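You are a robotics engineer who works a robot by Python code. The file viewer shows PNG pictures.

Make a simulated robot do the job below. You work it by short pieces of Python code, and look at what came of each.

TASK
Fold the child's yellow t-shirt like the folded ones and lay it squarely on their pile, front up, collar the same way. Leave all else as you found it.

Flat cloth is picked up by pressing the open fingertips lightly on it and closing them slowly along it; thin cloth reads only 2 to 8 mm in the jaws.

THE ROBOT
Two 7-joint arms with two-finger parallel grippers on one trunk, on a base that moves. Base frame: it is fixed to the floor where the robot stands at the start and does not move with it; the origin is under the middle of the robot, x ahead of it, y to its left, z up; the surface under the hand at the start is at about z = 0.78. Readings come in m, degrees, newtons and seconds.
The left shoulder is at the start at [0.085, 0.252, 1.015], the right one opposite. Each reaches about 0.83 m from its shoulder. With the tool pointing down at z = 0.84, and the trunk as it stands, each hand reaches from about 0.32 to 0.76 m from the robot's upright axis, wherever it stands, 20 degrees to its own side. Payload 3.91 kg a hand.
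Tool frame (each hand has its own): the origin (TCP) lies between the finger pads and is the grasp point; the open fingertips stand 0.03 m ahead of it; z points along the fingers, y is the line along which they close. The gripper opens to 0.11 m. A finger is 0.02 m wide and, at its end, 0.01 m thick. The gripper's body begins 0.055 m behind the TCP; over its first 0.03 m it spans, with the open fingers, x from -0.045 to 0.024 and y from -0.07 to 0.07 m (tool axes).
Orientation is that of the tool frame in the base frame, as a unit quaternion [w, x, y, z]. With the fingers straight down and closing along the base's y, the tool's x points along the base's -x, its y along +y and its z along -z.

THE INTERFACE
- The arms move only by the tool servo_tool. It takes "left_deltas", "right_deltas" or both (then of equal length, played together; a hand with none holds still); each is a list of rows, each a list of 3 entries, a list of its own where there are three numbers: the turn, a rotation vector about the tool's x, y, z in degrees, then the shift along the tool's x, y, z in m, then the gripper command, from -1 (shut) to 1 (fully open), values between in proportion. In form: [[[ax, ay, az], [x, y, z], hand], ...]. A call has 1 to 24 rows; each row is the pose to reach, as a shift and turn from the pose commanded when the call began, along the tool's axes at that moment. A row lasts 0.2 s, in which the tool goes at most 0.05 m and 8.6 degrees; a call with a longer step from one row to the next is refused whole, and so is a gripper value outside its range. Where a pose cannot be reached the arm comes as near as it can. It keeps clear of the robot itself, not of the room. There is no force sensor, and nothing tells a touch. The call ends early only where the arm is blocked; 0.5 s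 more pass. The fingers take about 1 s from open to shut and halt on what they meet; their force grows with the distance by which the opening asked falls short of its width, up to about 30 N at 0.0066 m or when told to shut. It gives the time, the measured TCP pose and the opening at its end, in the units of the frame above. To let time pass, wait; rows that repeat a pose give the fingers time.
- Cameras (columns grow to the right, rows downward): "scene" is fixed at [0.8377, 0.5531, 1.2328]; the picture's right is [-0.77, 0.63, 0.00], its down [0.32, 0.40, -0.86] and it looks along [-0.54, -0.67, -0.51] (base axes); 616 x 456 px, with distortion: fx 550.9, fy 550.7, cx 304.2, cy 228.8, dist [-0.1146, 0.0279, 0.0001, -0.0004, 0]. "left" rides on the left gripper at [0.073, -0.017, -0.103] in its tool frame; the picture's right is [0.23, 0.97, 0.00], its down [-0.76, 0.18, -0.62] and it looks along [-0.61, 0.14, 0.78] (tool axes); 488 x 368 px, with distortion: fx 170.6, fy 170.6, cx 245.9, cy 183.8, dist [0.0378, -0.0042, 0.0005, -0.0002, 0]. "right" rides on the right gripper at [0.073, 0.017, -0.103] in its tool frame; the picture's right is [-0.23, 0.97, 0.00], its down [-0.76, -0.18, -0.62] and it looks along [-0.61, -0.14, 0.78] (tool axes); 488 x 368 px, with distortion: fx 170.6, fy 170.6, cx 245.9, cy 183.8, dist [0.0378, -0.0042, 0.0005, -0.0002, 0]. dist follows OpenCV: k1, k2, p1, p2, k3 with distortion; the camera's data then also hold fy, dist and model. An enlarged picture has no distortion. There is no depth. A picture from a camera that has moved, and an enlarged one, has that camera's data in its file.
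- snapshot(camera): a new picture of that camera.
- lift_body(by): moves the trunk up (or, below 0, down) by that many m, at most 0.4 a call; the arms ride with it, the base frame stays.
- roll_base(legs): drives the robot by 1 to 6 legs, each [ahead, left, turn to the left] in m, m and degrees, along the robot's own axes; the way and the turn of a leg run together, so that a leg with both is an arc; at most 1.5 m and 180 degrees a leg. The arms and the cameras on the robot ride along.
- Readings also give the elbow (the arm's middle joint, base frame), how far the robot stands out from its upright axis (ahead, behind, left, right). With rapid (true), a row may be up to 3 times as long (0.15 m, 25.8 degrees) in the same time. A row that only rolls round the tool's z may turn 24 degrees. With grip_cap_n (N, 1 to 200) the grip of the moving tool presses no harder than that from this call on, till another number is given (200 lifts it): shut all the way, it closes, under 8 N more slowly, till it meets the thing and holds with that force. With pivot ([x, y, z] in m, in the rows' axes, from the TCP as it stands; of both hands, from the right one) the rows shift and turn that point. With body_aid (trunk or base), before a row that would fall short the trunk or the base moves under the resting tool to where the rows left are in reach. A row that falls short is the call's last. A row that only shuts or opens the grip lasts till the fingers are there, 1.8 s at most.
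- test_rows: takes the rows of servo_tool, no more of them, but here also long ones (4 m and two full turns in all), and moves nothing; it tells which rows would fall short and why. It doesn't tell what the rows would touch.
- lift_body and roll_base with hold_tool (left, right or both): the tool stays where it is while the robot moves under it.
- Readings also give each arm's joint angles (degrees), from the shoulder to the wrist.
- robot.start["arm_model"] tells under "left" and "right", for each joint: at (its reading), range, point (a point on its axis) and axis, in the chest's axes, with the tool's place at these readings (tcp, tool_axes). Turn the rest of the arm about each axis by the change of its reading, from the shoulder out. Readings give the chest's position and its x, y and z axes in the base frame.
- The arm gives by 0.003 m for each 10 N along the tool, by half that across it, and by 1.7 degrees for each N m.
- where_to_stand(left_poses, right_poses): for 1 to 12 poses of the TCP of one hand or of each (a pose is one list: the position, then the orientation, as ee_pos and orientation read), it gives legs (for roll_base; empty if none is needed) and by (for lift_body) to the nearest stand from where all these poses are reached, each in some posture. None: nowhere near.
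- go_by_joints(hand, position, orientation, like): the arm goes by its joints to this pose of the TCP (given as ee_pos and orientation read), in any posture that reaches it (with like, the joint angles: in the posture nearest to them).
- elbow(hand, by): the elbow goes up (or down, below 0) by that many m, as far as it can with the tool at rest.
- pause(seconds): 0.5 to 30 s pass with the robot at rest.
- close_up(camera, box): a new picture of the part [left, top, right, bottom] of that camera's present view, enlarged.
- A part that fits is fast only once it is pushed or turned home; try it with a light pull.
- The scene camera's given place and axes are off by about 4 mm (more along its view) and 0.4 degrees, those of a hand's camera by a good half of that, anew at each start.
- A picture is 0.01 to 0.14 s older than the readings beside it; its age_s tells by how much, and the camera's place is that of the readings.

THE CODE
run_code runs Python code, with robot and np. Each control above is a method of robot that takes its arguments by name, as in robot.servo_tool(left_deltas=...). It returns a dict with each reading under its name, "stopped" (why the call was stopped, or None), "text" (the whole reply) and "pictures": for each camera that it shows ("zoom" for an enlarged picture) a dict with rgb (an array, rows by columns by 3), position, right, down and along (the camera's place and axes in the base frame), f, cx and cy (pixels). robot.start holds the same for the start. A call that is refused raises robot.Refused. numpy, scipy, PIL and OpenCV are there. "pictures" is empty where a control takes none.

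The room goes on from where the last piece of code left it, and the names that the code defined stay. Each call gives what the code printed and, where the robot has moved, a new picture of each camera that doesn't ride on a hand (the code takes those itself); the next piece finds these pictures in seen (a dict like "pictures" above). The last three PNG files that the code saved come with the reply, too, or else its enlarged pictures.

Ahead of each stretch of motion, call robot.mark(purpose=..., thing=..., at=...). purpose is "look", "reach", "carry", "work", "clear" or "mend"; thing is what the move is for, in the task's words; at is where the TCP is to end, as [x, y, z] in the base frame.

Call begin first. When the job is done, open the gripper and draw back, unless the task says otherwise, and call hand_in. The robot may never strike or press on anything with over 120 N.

Request:
begin()

```text
The code runs in /workdir/runs/start0.
clock: 0.0
left_ee_pos: [0.4799, 0.2996, 0.9333]
left_orientation: [0.0, 0.0, 1.0, 0.0]
left_opening: 0.1099
left_joint angles: [113.8, 55.0, -56.3, 111.1, 92.9, -115.2, 54.9]
left_elbow: [0.2972, 0.5113, 0.9917]
right_ee_pos: [0.4908, -0.0992, 0.947]
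right_orientation: [0.0, 0.001, 1.0, 0.0]
right_opening: 0.1099
right_joint angles: [120.8, 24.1, -63.4, 101.9, 91.4, -115.2, 77.3]
right_elbow: [0.3975, -0.3644, 1.0046]
trunk travel left (down, up): [-0.275, 0.239]
robot x, y, heading: [0.001, 0.0017, 0.2]
stands out: [0.535, 0.319, 0.588, 0.435]
chest position: [0.0686, -0.0001, 1.0273]
chest axes: [[0.82, 0.0, -0.5723], [0.0, 1.0, 0.0], [0.5723, 0.0, 0.82]]
at 0 s; pictures: scene
```

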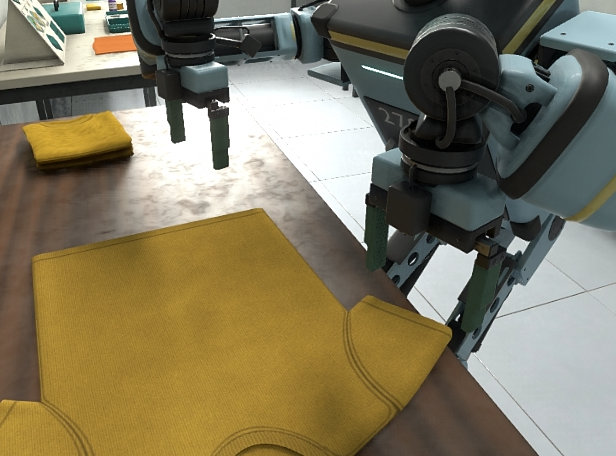

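```python
from PIL import Image
import cv2, json
print(robot.start.keys())
for k,v in robot.start.items():
    if k not in('pictures',): print(k, v)
def save(p,name,scale=1):
    im=Image.fromarray(p['rgb'])
    if scale!=1: im=im.resize((int(im.width*scale),int(im.height*scale)),Image.LANCZOS)
    im.save(name)
S0=robot.snapshot(camera='scene')['pictures']['scene']
L0=robot.snapshot(camera='left')['pictures']['left']
R0=robot.snapshot(camera='right')['pictures']['right']
for p in (S0,L0,R0): print({k:v for k,v in p.items() if k!='rgb'})
save(S0,'s0.png',2);save(L0,'l0.png',2);save(R0,'r0.png',2)
```

```text
dict_keys(['stopped', 'text', 'clock', 'left_ee_pos', 'left_orientation', 'left_opening', 'left_joint angles', 'left_elbow', 'right_ee_pos', 'right_orientation', 'right_opening', 'right_joint angles', 'right_elbow', 'trunk travel left (down, up)', 'robot x, y, heading', 'stands out', 'chest position', 'chest axes', 'pictures', 'arm_model'])
stopped None
text clock: 0.0
left_ee_pos: [0.4799, 0.2996, 0.9333]
left_orientation: [0.0, 0.0, 1.0, 0.0]
left_opening: 0.1099
left_joint angles: [113.8, 55.0, -56.3, 111.1, 92.9, -115.2, 54.9]
left_elbow: [0.2972, 0.5113, 0.9917]
right_ee_pos: [0.4908, -0.0992, 0.947]
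right_orientation: [0.0, 0.001, 1.0, 0.0]
right_opening: 0.1099
right_joint angles: [120.8, 24.1, -63.4, 101.9, 91.4, -115.2, 77.3]
right_elbow: [0.3975, -0.3644, 1.0046]
trunk travel left (down, up): [-0.275, 0.239]
robot x, y, heading: [0.001, 0.0017, 0.2]
stands out: [0.535, 0.319, 0.588, 0.435]
chest position: [0.0686, -0.0001, 1.0273]
chest axes: [[0.82, 0.0, -0.5723], [0.0, 1.0, 0.0], [0.5723, 0.0, 0.82]]
clock 0.0
left_ee_pos [0.4799, 0.2996, 0.9333]
left_orientation [0.0, 0.0, 1.0, 0.0]
left_opening 0.1099
left_joint angles [113.8, 55.0, -56.3, 111.1, 92.9, -115.2, 54.9]
left_elbow [0.2972, 0.5113, 0.9917]
right_ee_pos [0.4908, -0.0992, 0.947]
right_orientation [0.0, 0.001, 1.0, 0.0]
right_opening 0.1099
right_joint angles [120.8, 24.1, -63.4, 101.9, 91.4, -115.2, 77.3]
right_elbow [0.3975, -0.3644, 1.0046]
trunk travel left (down, up) [-0.275, 0.239]
robot x, y, heading [0.001, 0.0017, 0.2]
stands out [0.535, 0.319, 0.588, 0.435]
chest position [0.0686, -0.0001, 1.0273]
chest axes [[0.82, 0.0, -0.5723], [0.0, 1.0, 0.0], [0.5723, 0.0, 0.82]]
arm_model {'left': {'at': [113.77, 54.97, -56.28, 111.15, 92.89, -115.17, 54.93], 'range': [[-66.0, 170.0], [-23.0, 147.0], [-147.0, 147.0], [2.0, 144.0], [-164.0, 164.0], [-115.0, 115.0], [-172.0, 172.0]], 'point': [[0.02, 0.182, 0.0], [0.02, 0.252, 0.0], [0.0725, 0.3338, 0.0231], [0.2068, 0.5102, 0.1005], [0.2439, 0.4551, 0.1789], [0.2821, 0.3004, 0.314], [0.3136, 0.3004, 0.2689]], 'axis': [[0.0, -1.0, 0.0], [-0.403, 0.0, 0.9152], [-0.5254, -0.8188, -0.2314], [0.7512, -0.3187, -0.578], [-0.1831, 0.7407, -0.6464], [-0.6712, -0.5746, -0.4684], [-0.5723, 0.0, 0.8201]], 'slides': [False, False, False, False, False, False, False], 'tcp': [0.3908, 0.3004, 0.1582], 'tool_axes': [[-0.8201, 0.0, -0.5723], [0.0, 1.0, 0.0], [0.5723, 0.0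, -0.8201]]}, 'right': {'at': [120.77, 24.07, -63.37, 101.93, 91.42, -115.17, 77.28], 'range': [[-66.0, 170.0], [-23.0, 147.0], [-147.0, 147.0], [2.0, 144.0], [-164.0, 164.0], [-115.0, 115.0], [-172.0, 172.0]], 'point': [[0.02, -0.182, 0.0], [0.02, -0.252, 0.0], [0.0983, -0.2927, 0.0466], [0.2836, -0.3633, 0.1726], [0.2993, -0.2834, 0.2354], [0.2826, -0.099, 0.332], [0.314, -0.099, 0.2869]], 'axis': [[0.0, -1.0, 0.0], [0.5117, 0.0, -0.8592], [0.7845, -0.4079, 0.4672], [-0.6145, -0.4092, 0.6745], [-0.08, 0.8829, 0.4628], [0.7999, -0.2202, 0.5583], [0.5723, 0.0, -0.82]], 'slides': [False, False, False, False, False, False, False], 'tcp': [0.3913, -0.099, 0.1762], 'tool_axes': [[-0.82, 0.0, -0.5723], [-0.0001, 1.0, 0.0], [0.5723, 0.0, -0.82]]}}
{'position': array([0.8377, 0.5531, 1.2328]), 'right': array([-0.7747,  0.6324,  0.    ]), 'down': array([ 0.3241,  0.397 , -0.8587]), 'along': array([-0.543 , -0.6652, -0.5125]), 'f': 550.9, 'cx': 304.2, 'cy': 228.8, 'fy': 550.7, 'dist': array([-1.146e-01,  2.790e-02,  1.000e-04, -4.000e-04,  0.000e+00]), 'model': 'radial', 'age_s': 0.067}
{'position': array([0.4061, 0.2841, 1.0352]), 'right': array([-0.2263,  0.9741,  0.0027]), 'down': array([0.7624, 0.1755, 0.6228]), 'along': array([ 0.6062,  0.143 , -0.7824]), 'f': 170.6, 'cx': 245.9, 'cy': 183.8, 'fy': 170.6, 'dist': array([ 0.0378, -0.0042,  0.0005, -0.0002,  0.    ]), 'model': 'radial', 'age_s': 0.031}
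{'position': array([ 0.4167, -0.081 ,  1.0501]), 'right': array([2.262e-01, 9.741e-01, 2.000e-04]), 'down': array([ 0.7618, -0.1771,  0.6232]), 'along': array([ 0.6072, -0.1409, -0.782 ]), 'f': 170.6, 'cx': 245.9, 'cy': 183.8, 'fy': 170.6, 'dist': array([ 0.0378, -0.0042,  0.0005, -0.0002,  0.    ]), 'model': 'radial', 'age_s': 0.021}
at 0 s; pictures: s0.png, l0.png, r0.png
```

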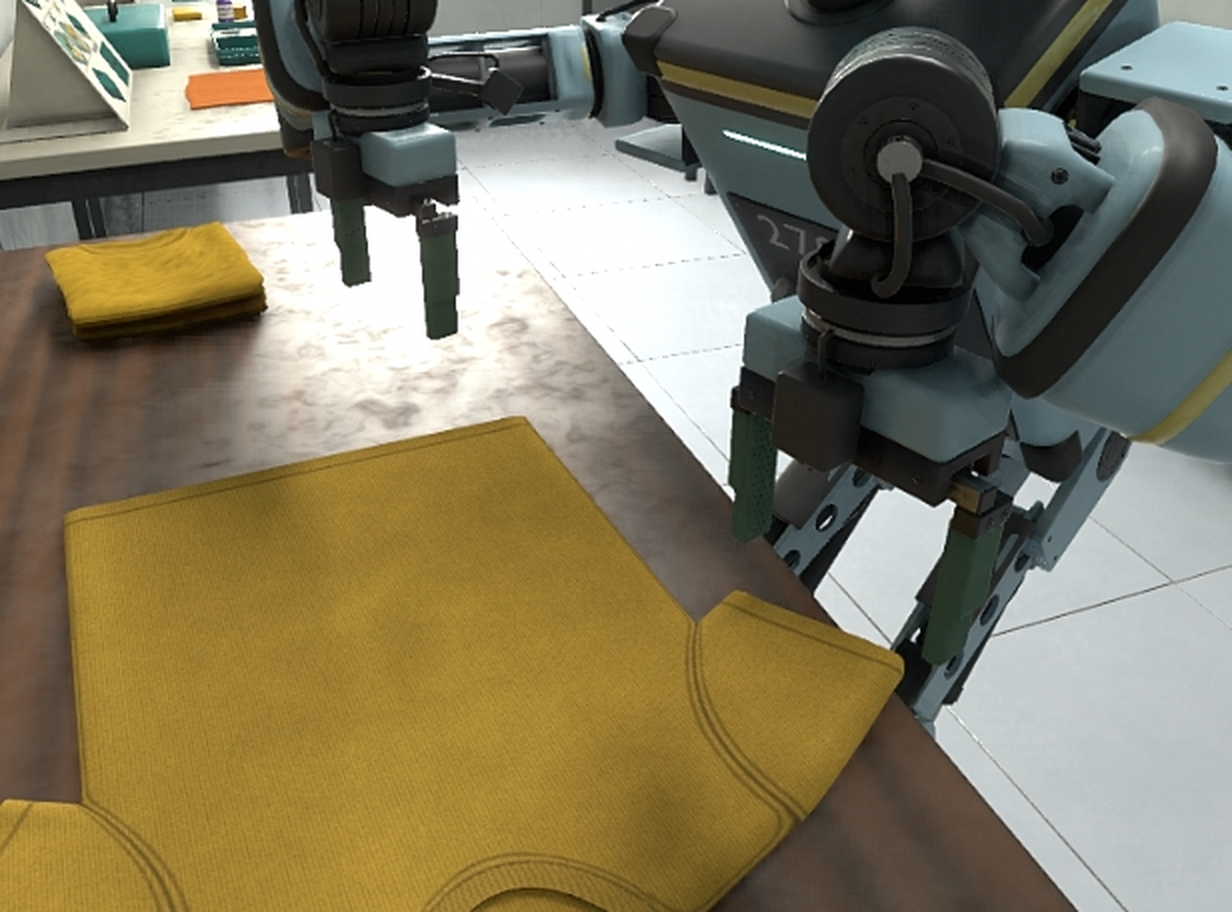

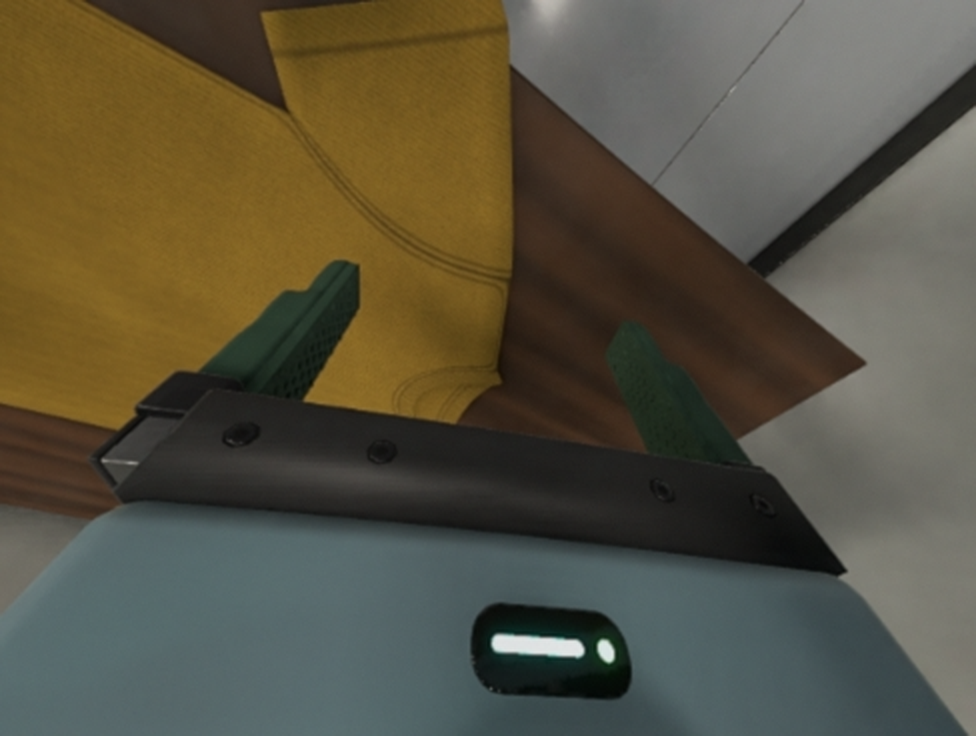

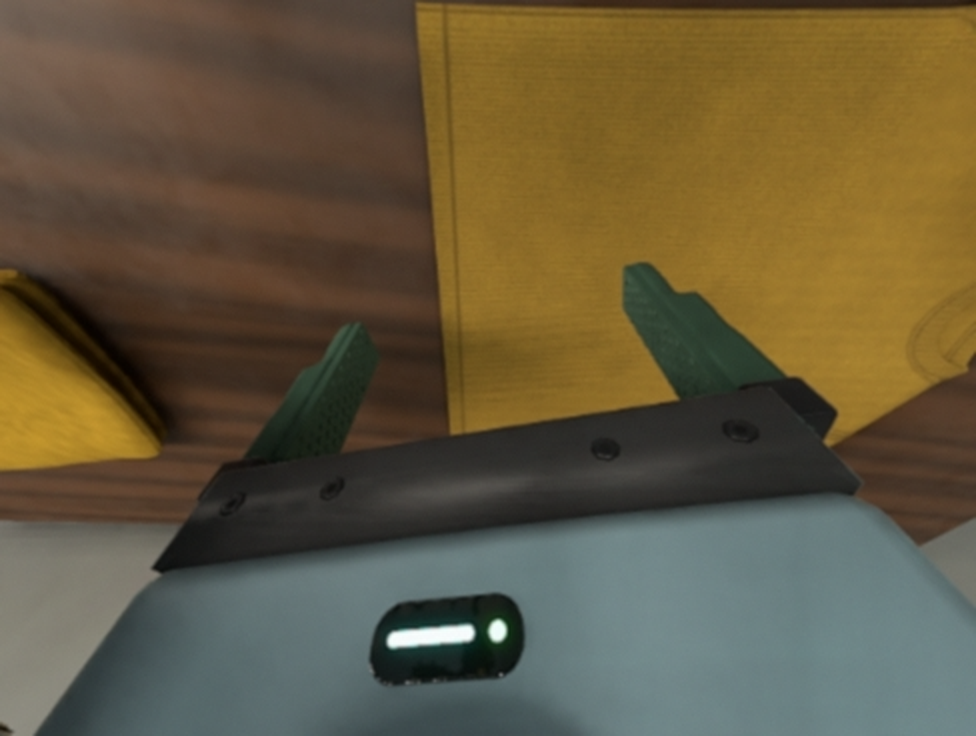

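```python
def proj(p,P):
    P=np.asarray(P,float); d=P-np.array(p['position'])
    x=d@np.array(p['right']); y=d@np.array(p['down']); z=d@np.array(p['along'])
    z=np.where(z<1e-3,np.nan,z)
    x=x/z;y=y/z
    if 'dist' in p and p['dist'] is not None:
        k1,k2,p1,p2,k3=p['dist']; r2=x*x+y*y
        f=1+k1*r2+k2*r2*r2+k3*r2**3
        bad=r2>(4.0 if p['f']<300 else 1.0)
        x,y=x*f+2*p1*x*y+p2*(r2+2*x*x), y*f+p1*(r2+2*y*y)+2*p2*x*y
        x=np.where(bad,np.nan,x)
    return np.stack([p['f']*x+p['cx'],p.get('fy',p['f'])*y+p['cy']],-1)
def ray(p,u,v):
    K=np.array([[p['f'],0,p['cx']],[0,p.get('fy',p['f']),p['cy']],[0,0,1]])
    D=np.array(p['dist']) if p.get('dist') is not None else np.zeros(5)
    n=cv2.undistortPointsIter(np.array([[[u,v]]],float),K,D,None,None,(3,100,1e-9))[0,0]
    d=n[0]*np.array(p['right'])+n[1]*np.array(p['down'])+np.array(p['along'])
    return d/np.linalg.norm(d)
def unp(p,u,v,z=0.78):
    d=ray(p,u,v); o=np.array(p['position']); return o+d*(z-o[2])/d[2]
def ortho(p,name=None,z=0.78,xr=(0.25,0.95),yr=(-0.65,0.55),res=0.001,grid=0.05):
    # picture: up = +x, left = +y
    xs=np.arange(xr[1],xr[0],-res); ys=np.arange(yr[1],yr[0],-res)
    X,Y=np.meshgrid(xs,ys,indexing='ij')
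    uv=proj(p,np.stack([X,Y,np.full_like(X,z)],-1))
    uv=np.nan_to_num(uv,nan=-10).astype(np.float32)
    im=cv2.remap(np.ascontiguousarray(p['rgb']),uv[...,0],uv[...,1],cv2.INTER_CUBIC)
    raw=im.copy()
    if grid:
        ov=im.copy()
        for x in np.arange(np.ceil(xr[0]/grid)*grid,xr[1],grid):
            r=int(round((xr[1]-x)/res)); cv2.line(ov,(0,r),(im.shape[1],r),(0,255,255),1)
        for y in np.arange(np.ceil(yr[0]/grid)*grid,yr[1],grid):
            c=int(round((yr[1]-y)/res)); cv2.line(ov,(c,0),(c,im.shape[0]),(0,255,255),1)
        im=cv2.addWeighted(ov,0.3,im,0.7,0)
        for x in np.arange(np.ceil(xr[0]/grid)*grid,xr[1],grid):
            r=int(round((xr[1]-x)/res)); cv2.putText(im,'%.2f'%x,(2,r-2),0,0.4,(255,255,255),1)
        for y in np.arange(np.ceil(yr[0]/grid)*grid,yr[1],grid):
            c=int(round((yr[1]-y)/res)); cv2.putText(im,'%.2f'%y,(c+2,12),0,0.35,(255,255,255),1)
    if name: Image.fromarray(im).save(name)
    return im
ortho(S0,'os.png');
a=ortho(L0);b=ortho(R0)
Image.fromarray(np.vstack([a,b])).save('olr.png')
Z=robot.close_up(camera='scene',box=[10,95,150,185])['pictures']['zoom']
print({k:v for k,v in Z.items() if k!='rgb'},Z['rgb'].shape)
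save(Z,'z.png',1.5)
```

```text
{'position': array([0.8377, 0.5531, 1.2328]), 'right': array([-0.7747,  0.6324,  0.    ]), 'down': array([ 0.3241,  0.397 , -0.8587]), 'along': array([-0.543 , -0.6652, -0.5125]), 'f': 2259.1, 'cx': 1254.1, 'cy': 603.9, 'age_s': 0.067} (456, 616, 3)
at 0 s; pictures: os.png, olr.png, z.png
```

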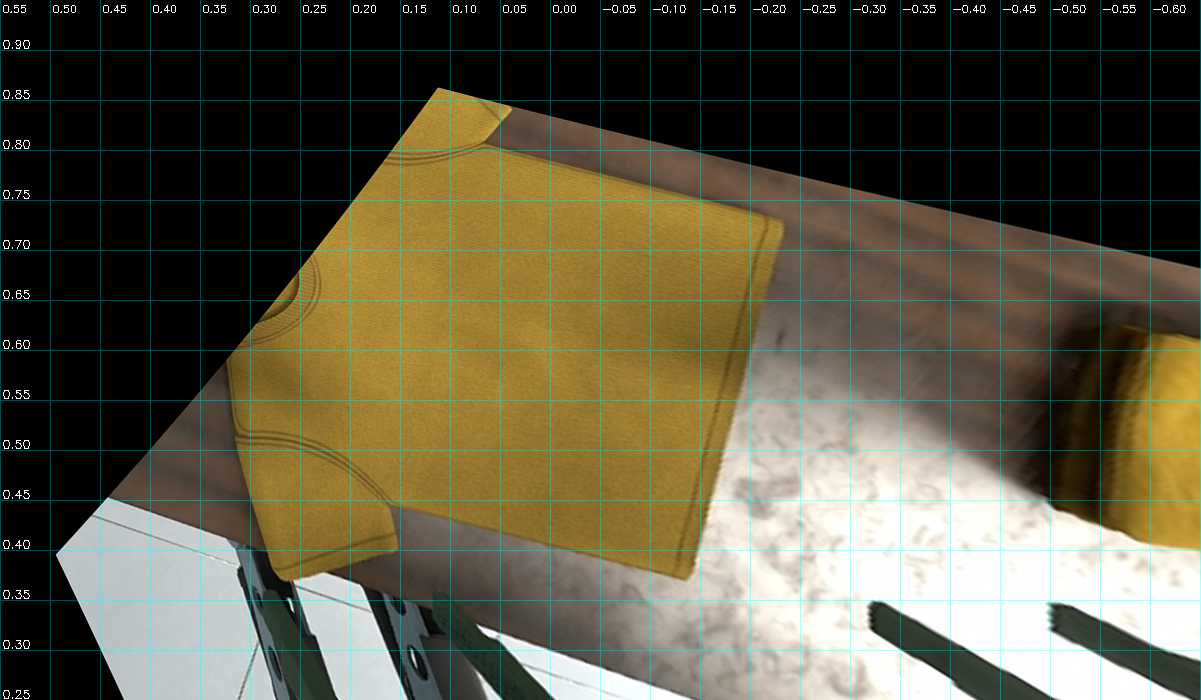

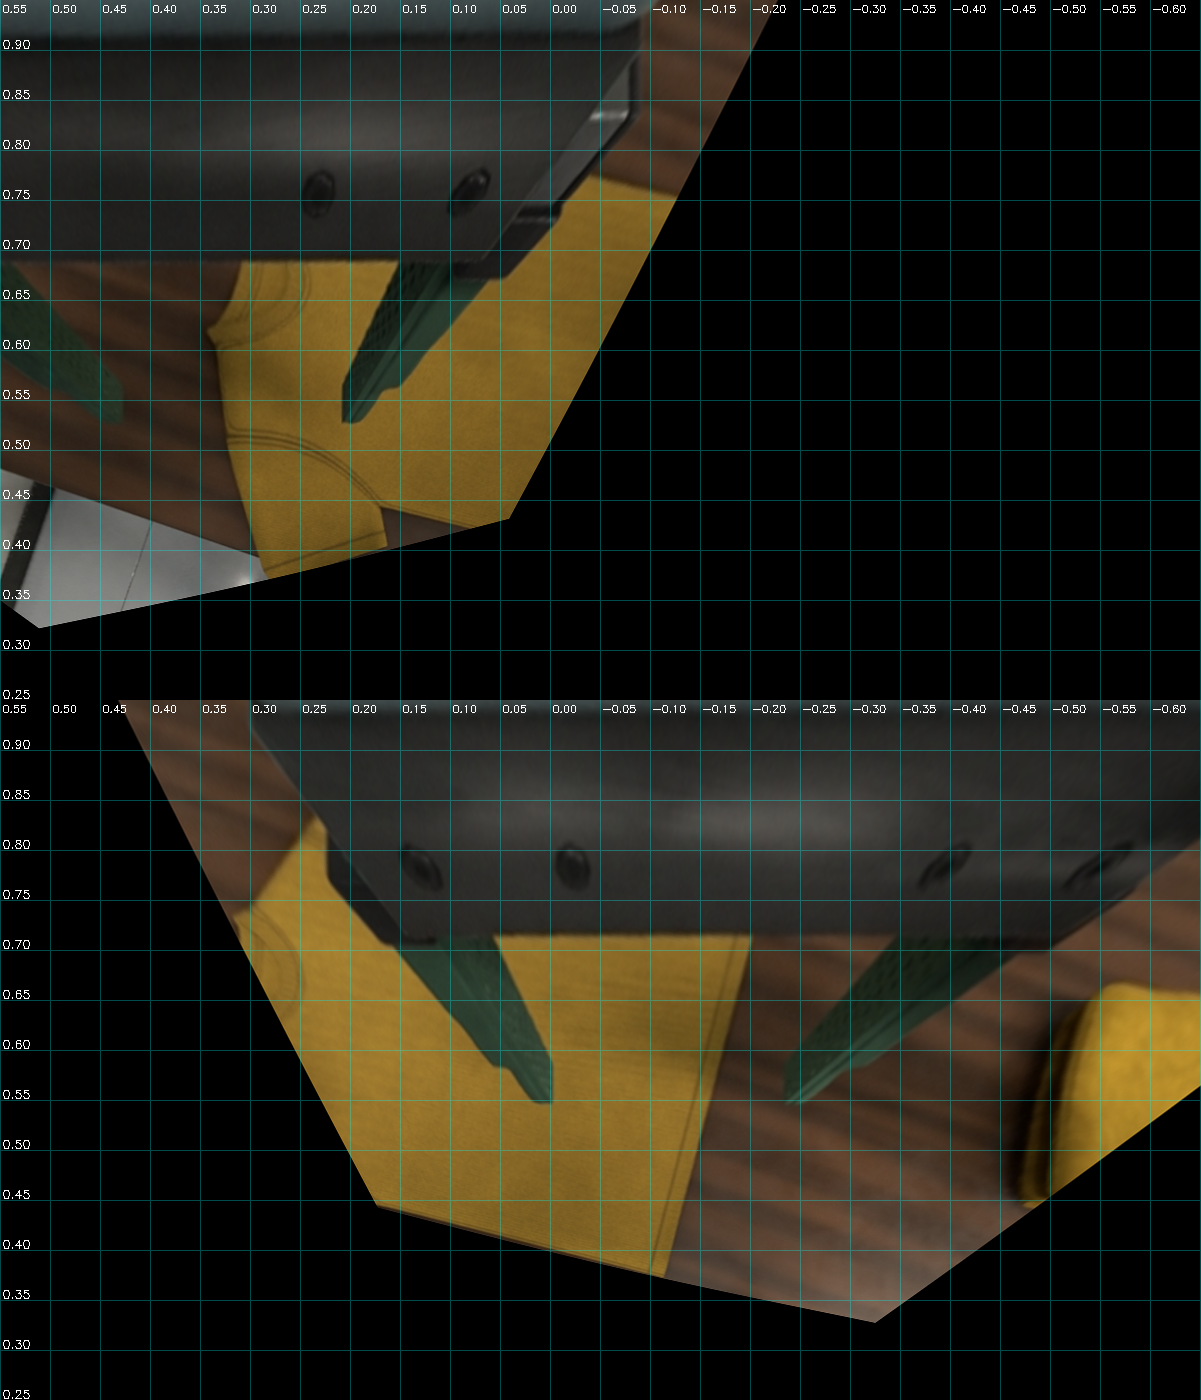

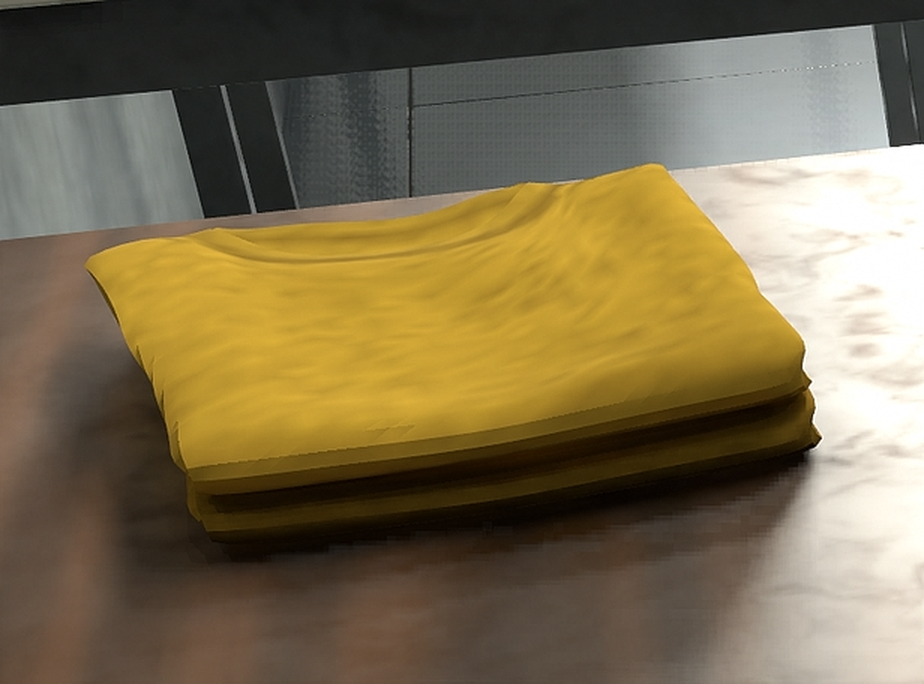

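```python
Z1=robot.close_up(camera='scene',box=[190,380,370,456])['pictures']['zoom']; save(Z1,'z1.png',1.5)
Z2=robot.close_up(camera='left',box=[180,150,280,225])['pictures']['zoom']; save(Z2,'z2.png',1.8)
Z3=robot.close_up(camera='right',box=[408,125,488,225])['pictures']['zoom']; save(Z3,'z3.png',1.8)
```

```text
at 0 s; pictures: z1.png, z2.png, z3.png
```

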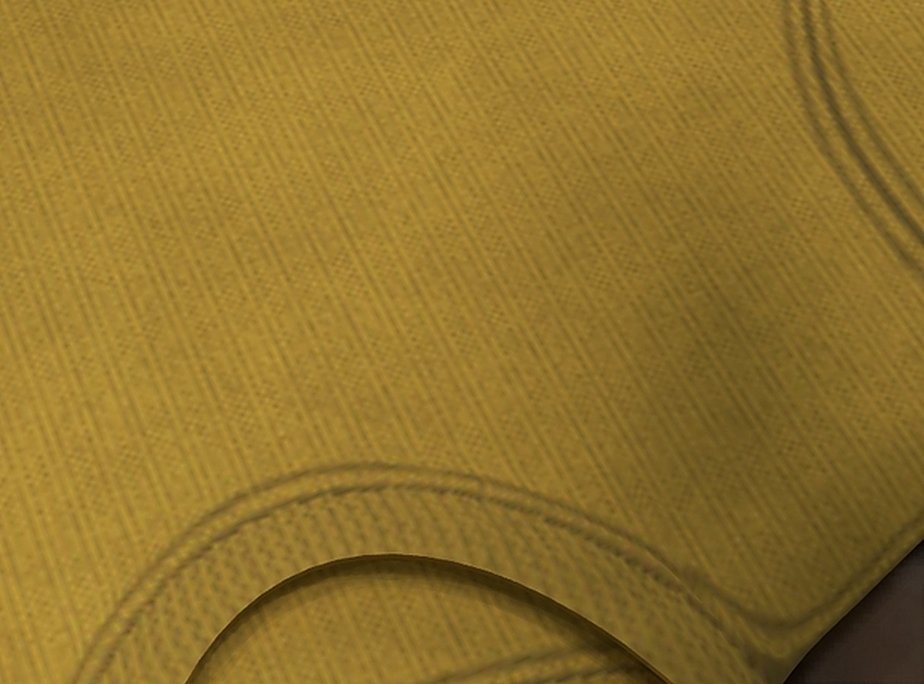

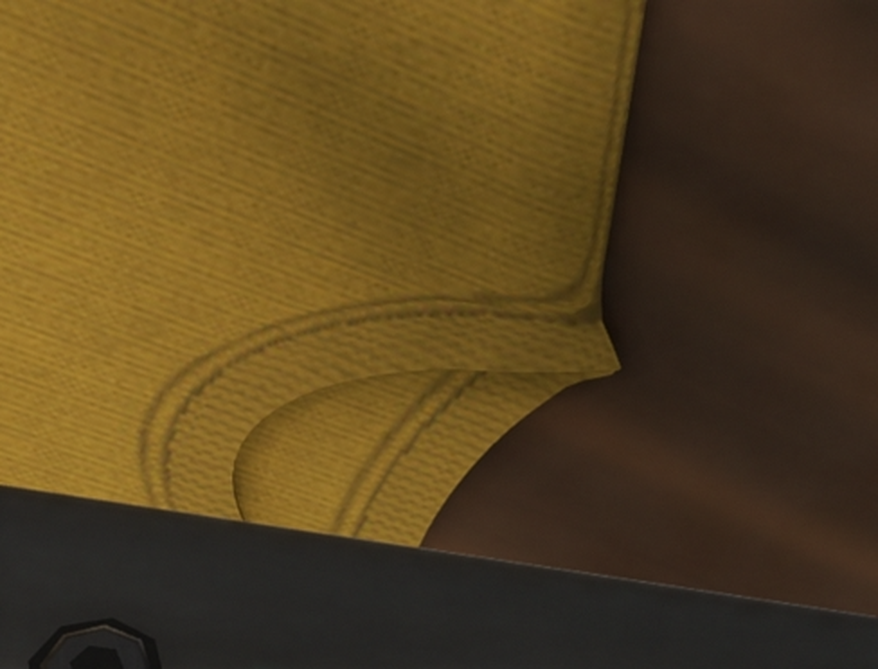

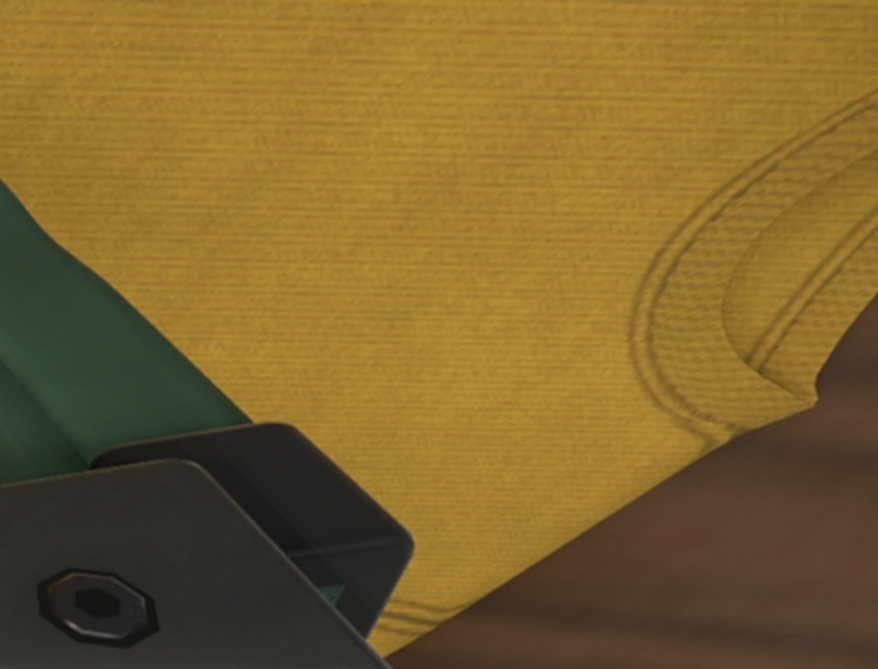

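```python
def tri(obs):
    A=np.zeros((3,3));b=np.zeros(3)
    for p,u,v in obs:
        d=ray(p,u,v);M=np.eye(3)-np.outer(d,d);A+=M;b+=M@np.array(p['position'])
    X=np.linalg.solve(A,b)
    res=[np.linalg.norm(np.cross(ray(p,u,v),X-p['position'])) for p,u,v in obs]
    return X.round(4),np.round(res,4)
h=lambda u,v:(u/2-0.25,v/2-0.25)
print('hem near',tri([(S0,*h(525,416)),(R0,*h(416,3))]))
print('armpit near',tri([(S0,*h(696,623)),(L0,*h(288,110))]))
print('sleeve low',tri([(S0,*h(738,590)),(L0,*h(261,13))]))
print('shoulder near',tri([(S0,*h(806,818)),(L0,*h(512,275))]))
z=lambda u,v,s:(u/s,v/s)
print('neck front',tri([(Z1,*z(400,556,1.5)),(Z2,*z(235,470,1.8)),(Z3,*z(724,310,1.8))]))
print('pile corner far-x near',tri([(Z,*z(186,470,1.5)),(R0,*h(160,455))]))
Z4=robot.close_up(camera='right',box=[0,110,120,270])['pictures']['zoom']; save(Z4,'z4.png',1.8)
Z5=robot.close_up(camera='scene',box=[15,105,100,175])['pictures']['zoom']; save(Z5,'z5.png',1.5)
Z6=robot.close_up(camera='scene',box=[65,105,150,175])['pictures']['zoom']; save(Z6,'z6.png',1.5)
```

```text
hem near (array([ 0.3789, -0.1134,  0.793 ]), array([0.004, 0.004]))
armpit near (array([0.4445, 0.1655, 0.7789]), array([0.0045, 0.0045]))
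sleeve low (array([0.406 , 0.163 , 0.7861]), array([0.0033, 0.0033]))
shoulder near (array([0.5106, 0.3207, 0.7828]), array([0.0041, 0.0041]))
neck front (array([0.6621, 0.2627, 0.7927]), array([0.0129, 0.0028, 0.0151]))
pile corner far-x near (array([ 0.6358, -0.4964,  0.8189]), array([0.005, 0.005]))
at 0 s; pictures: z4.png, z5.png, z6.png
```

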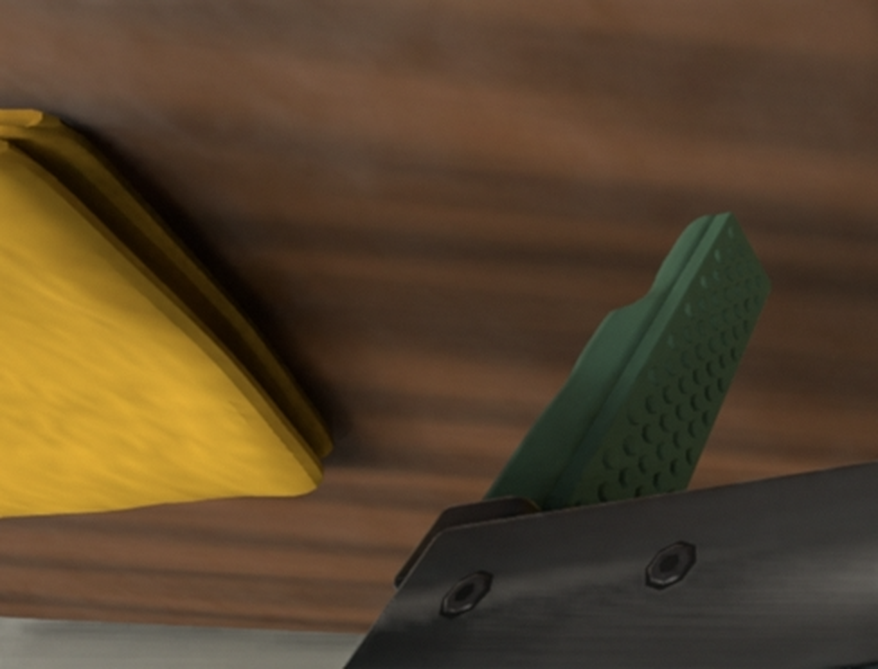

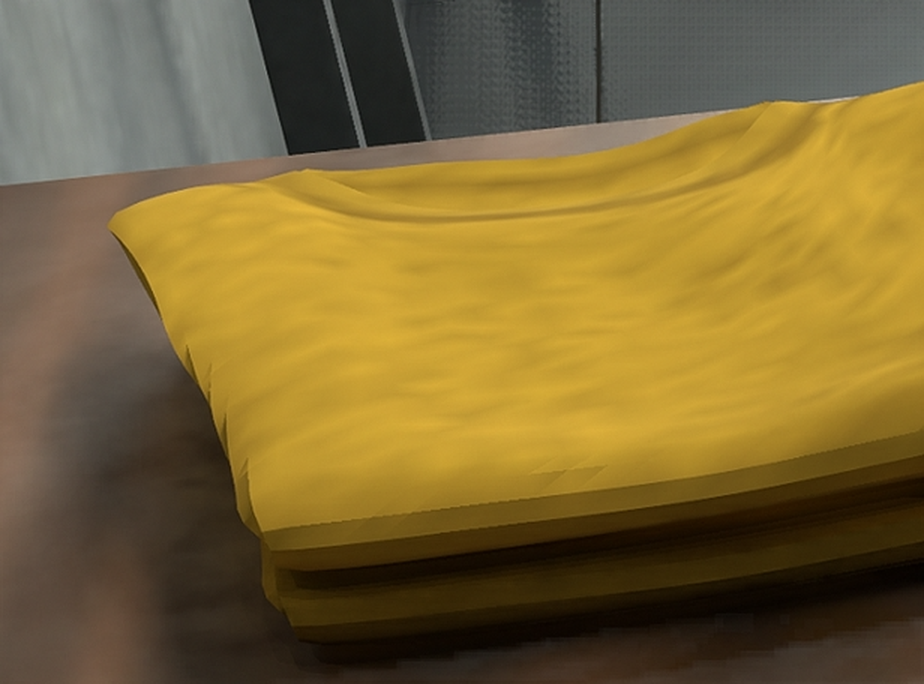

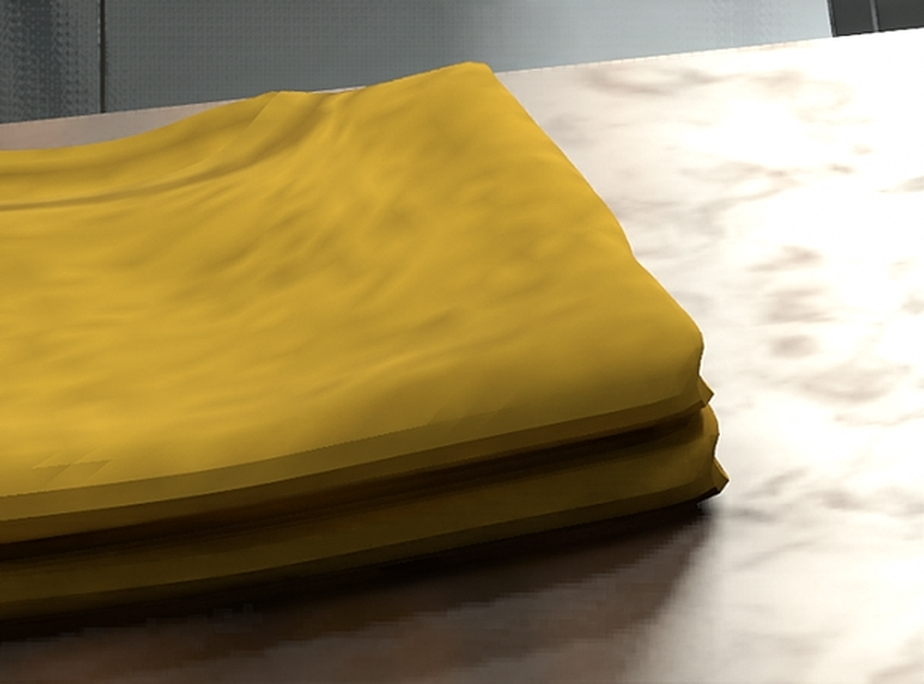

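```python
a=ortho(Z,z=0.82,xr=(0.3,0.75),yr=(-0.85,-0.4),res=0.00075)
b=ortho(R0,z=0.82,xr=(0.3,0.75),yr=(-0.85,-0.4),res=0.00075)
Image.fromarray(np.hstack([a,b])).save('pile.png')
for nm,uv in dict(fl=(88,264),fr=(660,165),nl=(186,470),nr=(805,350),colL=(215,229),colR=(525,183),colF=(370,262)).items():
    print(nm,[unp(Z,uv[0]/1.5,uv[1]/1.5,zz).round(3) for zz in (0.815,0.825)])
for nm,uv in dict(bl=(215,545),br=(818,447)).items():
    print(nm,unp(Z,uv[0]/1.5,uv[1]/1.5,0.783).round(3))
from scipy.spatial.transform import Rotation as Rot
def Rq(q): return Rot.from_quat([q[1],q[2],q[3],q[0]]).as_matrix()
ZA=robot.close_up(camera='scene',box=[150,90,250,180])['pictures']['zoom']
ZB=robot.close_up(camera='scene',box=[350,220,510,345])['pictures']['zoom']
def drawtips(p,st,hand,name,s=1.5):
    im=cv2.resize(p['rgb'],None,fx=s,fy=s,interpolation=cv2.INTER_CUBIC)
    R=Rq(st[hand+'_orientation']);t=np.array(st[hand+'_ee_pos']);w=st[hand+'_opening']/2
    for sy in(-1,1):
        for dx in(-.01,.01):
            for dy in(0,.01):
                uv=(proj(p,t+R@np.array([dx,sy*(w+dy),0.03]))+0.5)*s
                cv2.circle(im,(int(uv[0]),int(uv[1])),2,(255,0,0),-1)
    Image.fromarray(im).save(name)
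drawtips(ZA,robot.start,'right','za.png');drawtips(ZB,robot.start,'left','zb.png')
```

```text
fl [array([ 0.605, -0.731,  0.815]), array([ 0.611, -0.7  ,  0.825])]
fr [array([ 0.407, -0.707,  0.815]), array([ 0.417, -0.677,  0.825])]
nl [array([ 0.633, -0.52 ,  0.815]), array([ 0.638, -0.494,  0.825])]
nr [array([ 0.444, -0.494,  0.815]), array([ 0.453, -0.469,  0.825])]
colL [array([ 0.56 , -0.74 ,  0.815]), array([ 0.566, -0.709,  0.825])]
colR [array([ 0.454, -0.719,  0.815]), array([ 0.464, -0.689,  0.825])]
colF [array([ 0.528, -0.67 ,  0.815]), array([ 0.535, -0.641,  0.825])]
bl [ 0.628 -0.535  0.783]
br [ 0.447 -0.488  0.783]
at 0 s; pictures: pile.png, za.png, zb.png
```

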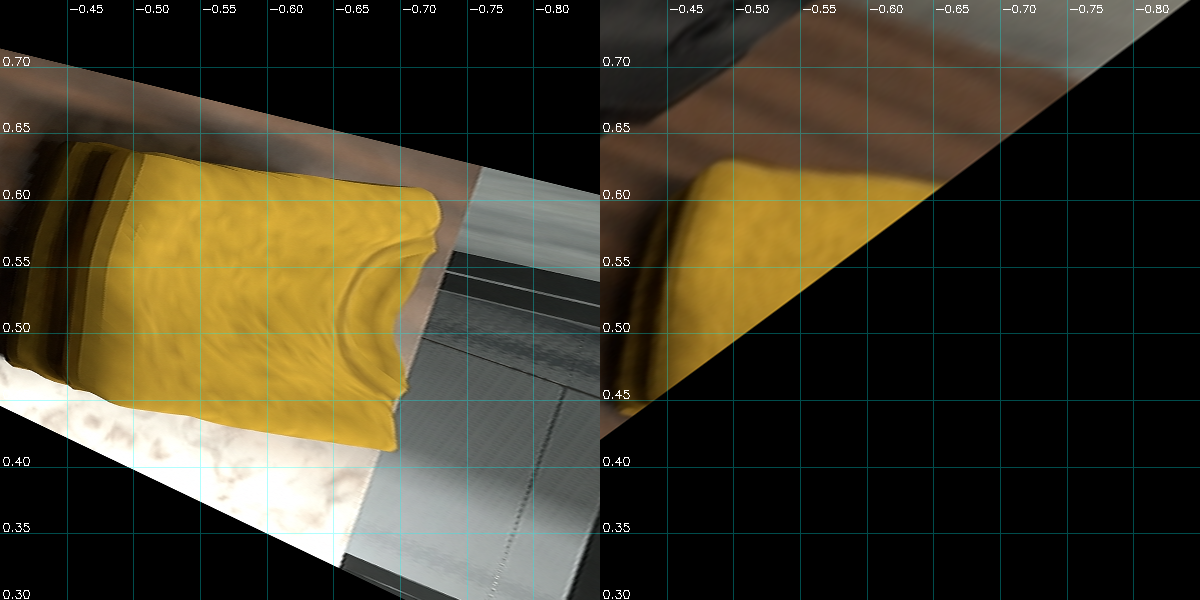

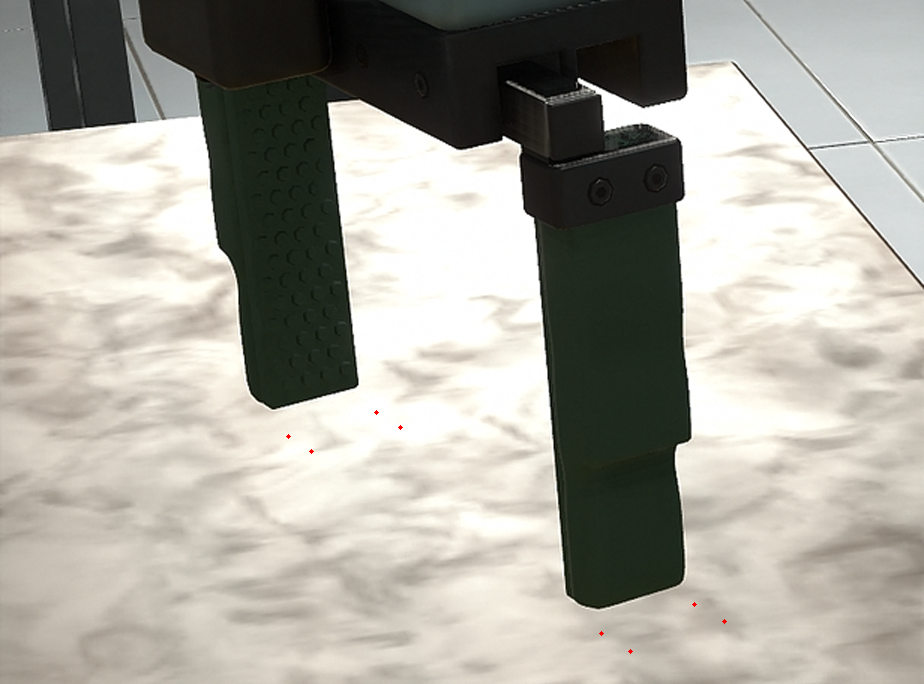

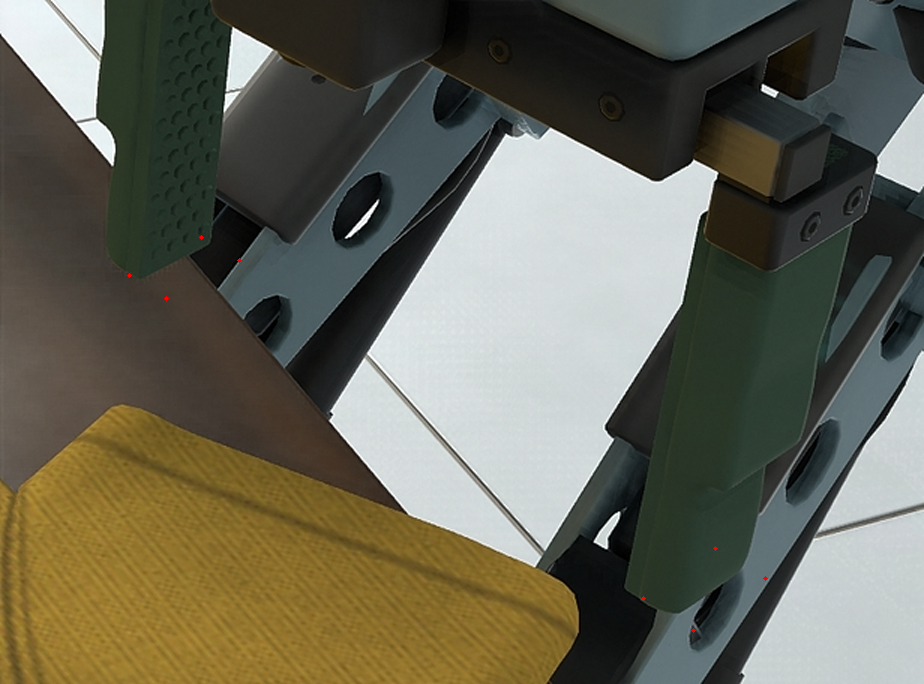

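```python
def cu(cam,u,v,r):
    return robot.close_up(camera=cam,box=[u-r,v-r*0.75,u+r,v+r*0.75])['pictures']['zoom']
def sheet(ps,name,cols=3,w=410):
    ims=[cv2.resize(p['rgb'],(w,int(w*p['rgb'].shape[0]/p['rgb'].shape[1])),interpolation=cv2.INTER_AREA) for p in ps]
    H=310
    ims=[np.pad(i,((0,H-i.shape[0]),(0,0),(0,0))) for i in ims]
    while len(ims)%cols: ims.append(np.zeros_like(ims[0]))
    Image.fromarray(np.vstack([np.hstack(ims[i:i+cols]) for i in range(0,len(ims),cols)])).save(name)
CS=[cu('scene',262,208,50),cu('scene',355,305,50),cu('scene',395,400,50),
    cu('right',208,30,40),cu('left',140,35,40),cu('left',255,135,40),
    cu('left',170,145,40),cu('left',315,175,40),cu('left',245,190,40),
    cu('right',178,175,40),cu('right',320,145,40),cu('scene',50,255,50)]
sheet(CS,'sh.png')
print([p['rgb'].shape for p in CS])
```

```text
Traceback (most recent call last):
  File "code6", line 14, in <module>
    sheet(CS,'sh.png')
    ~~~~~^^^^^^^^^^^^^
  File "code6", line 7, in sheet
    ims=[np.pad(i,((0,H-i.shape[0]),(0,0),(0,0))) for i in ims]
         ~~~~~~^^^^^^^^^^^^^^^^^^^^^^^^^^^^^^^^^^
ValueError: index can't contain negative values
at 0 s; pictures: 023_zoom.png, 024_zoom.png, 025_zoom.png
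```

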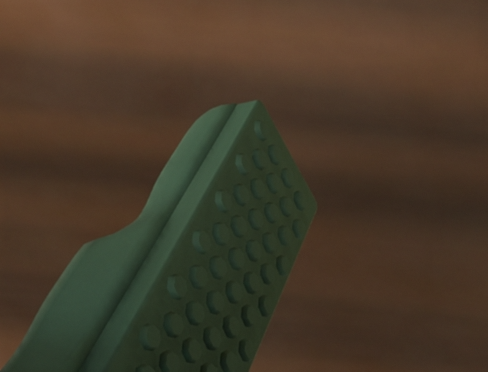

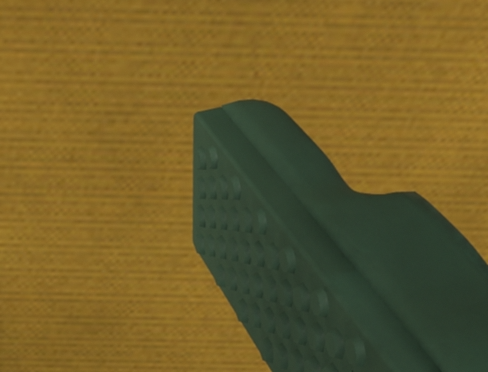

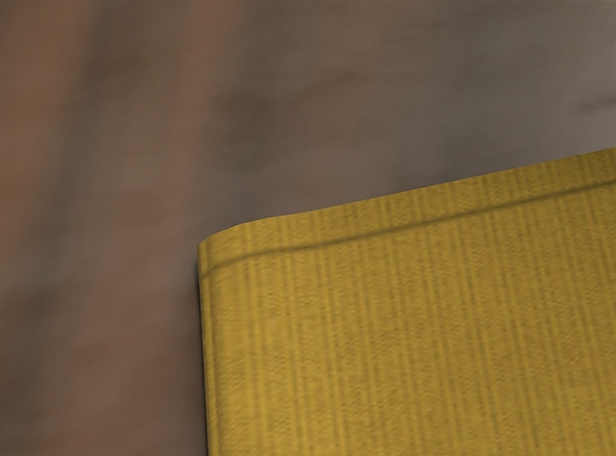

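```python
def sheet(ps,name,cols=3):
    H=max(p['rgb'].shape[0] for p in ps);W=max(p['rgb'].shape[1] for p in ps)
    ims=[np.pad(p['rgb'],((0,H-p['rgb'].shape[0]),(0,W-p['rgb'].shape[1]),(0,0))) for p in ps]
    while len(ims)%cols: ims.append(np.zeros_like(ims[0]))
    Image.fromarray(np.vstack([np.hstack(ims[i:i+cols]) for i in range(0,len(ims),cols)])).save(name)
sheet(CS[0:3],'sh1.png',2);sheet(CS[3:9],'sh2.png',3)
print([p['rgb'].shape for p in CS])
```

```text
[(456, 616, 3), (456, 616, 3), (456, 616, 3), (372, 488, 3), (372, 488, 3), (372, 488, 3), (372, 488, 3), (372, 488, 3), (372, 488, 3), (372, 488, 3), (372, 488, 3), (456, 616, 3)]
at 0 s; pictures: sh1.png, sh2.png
```

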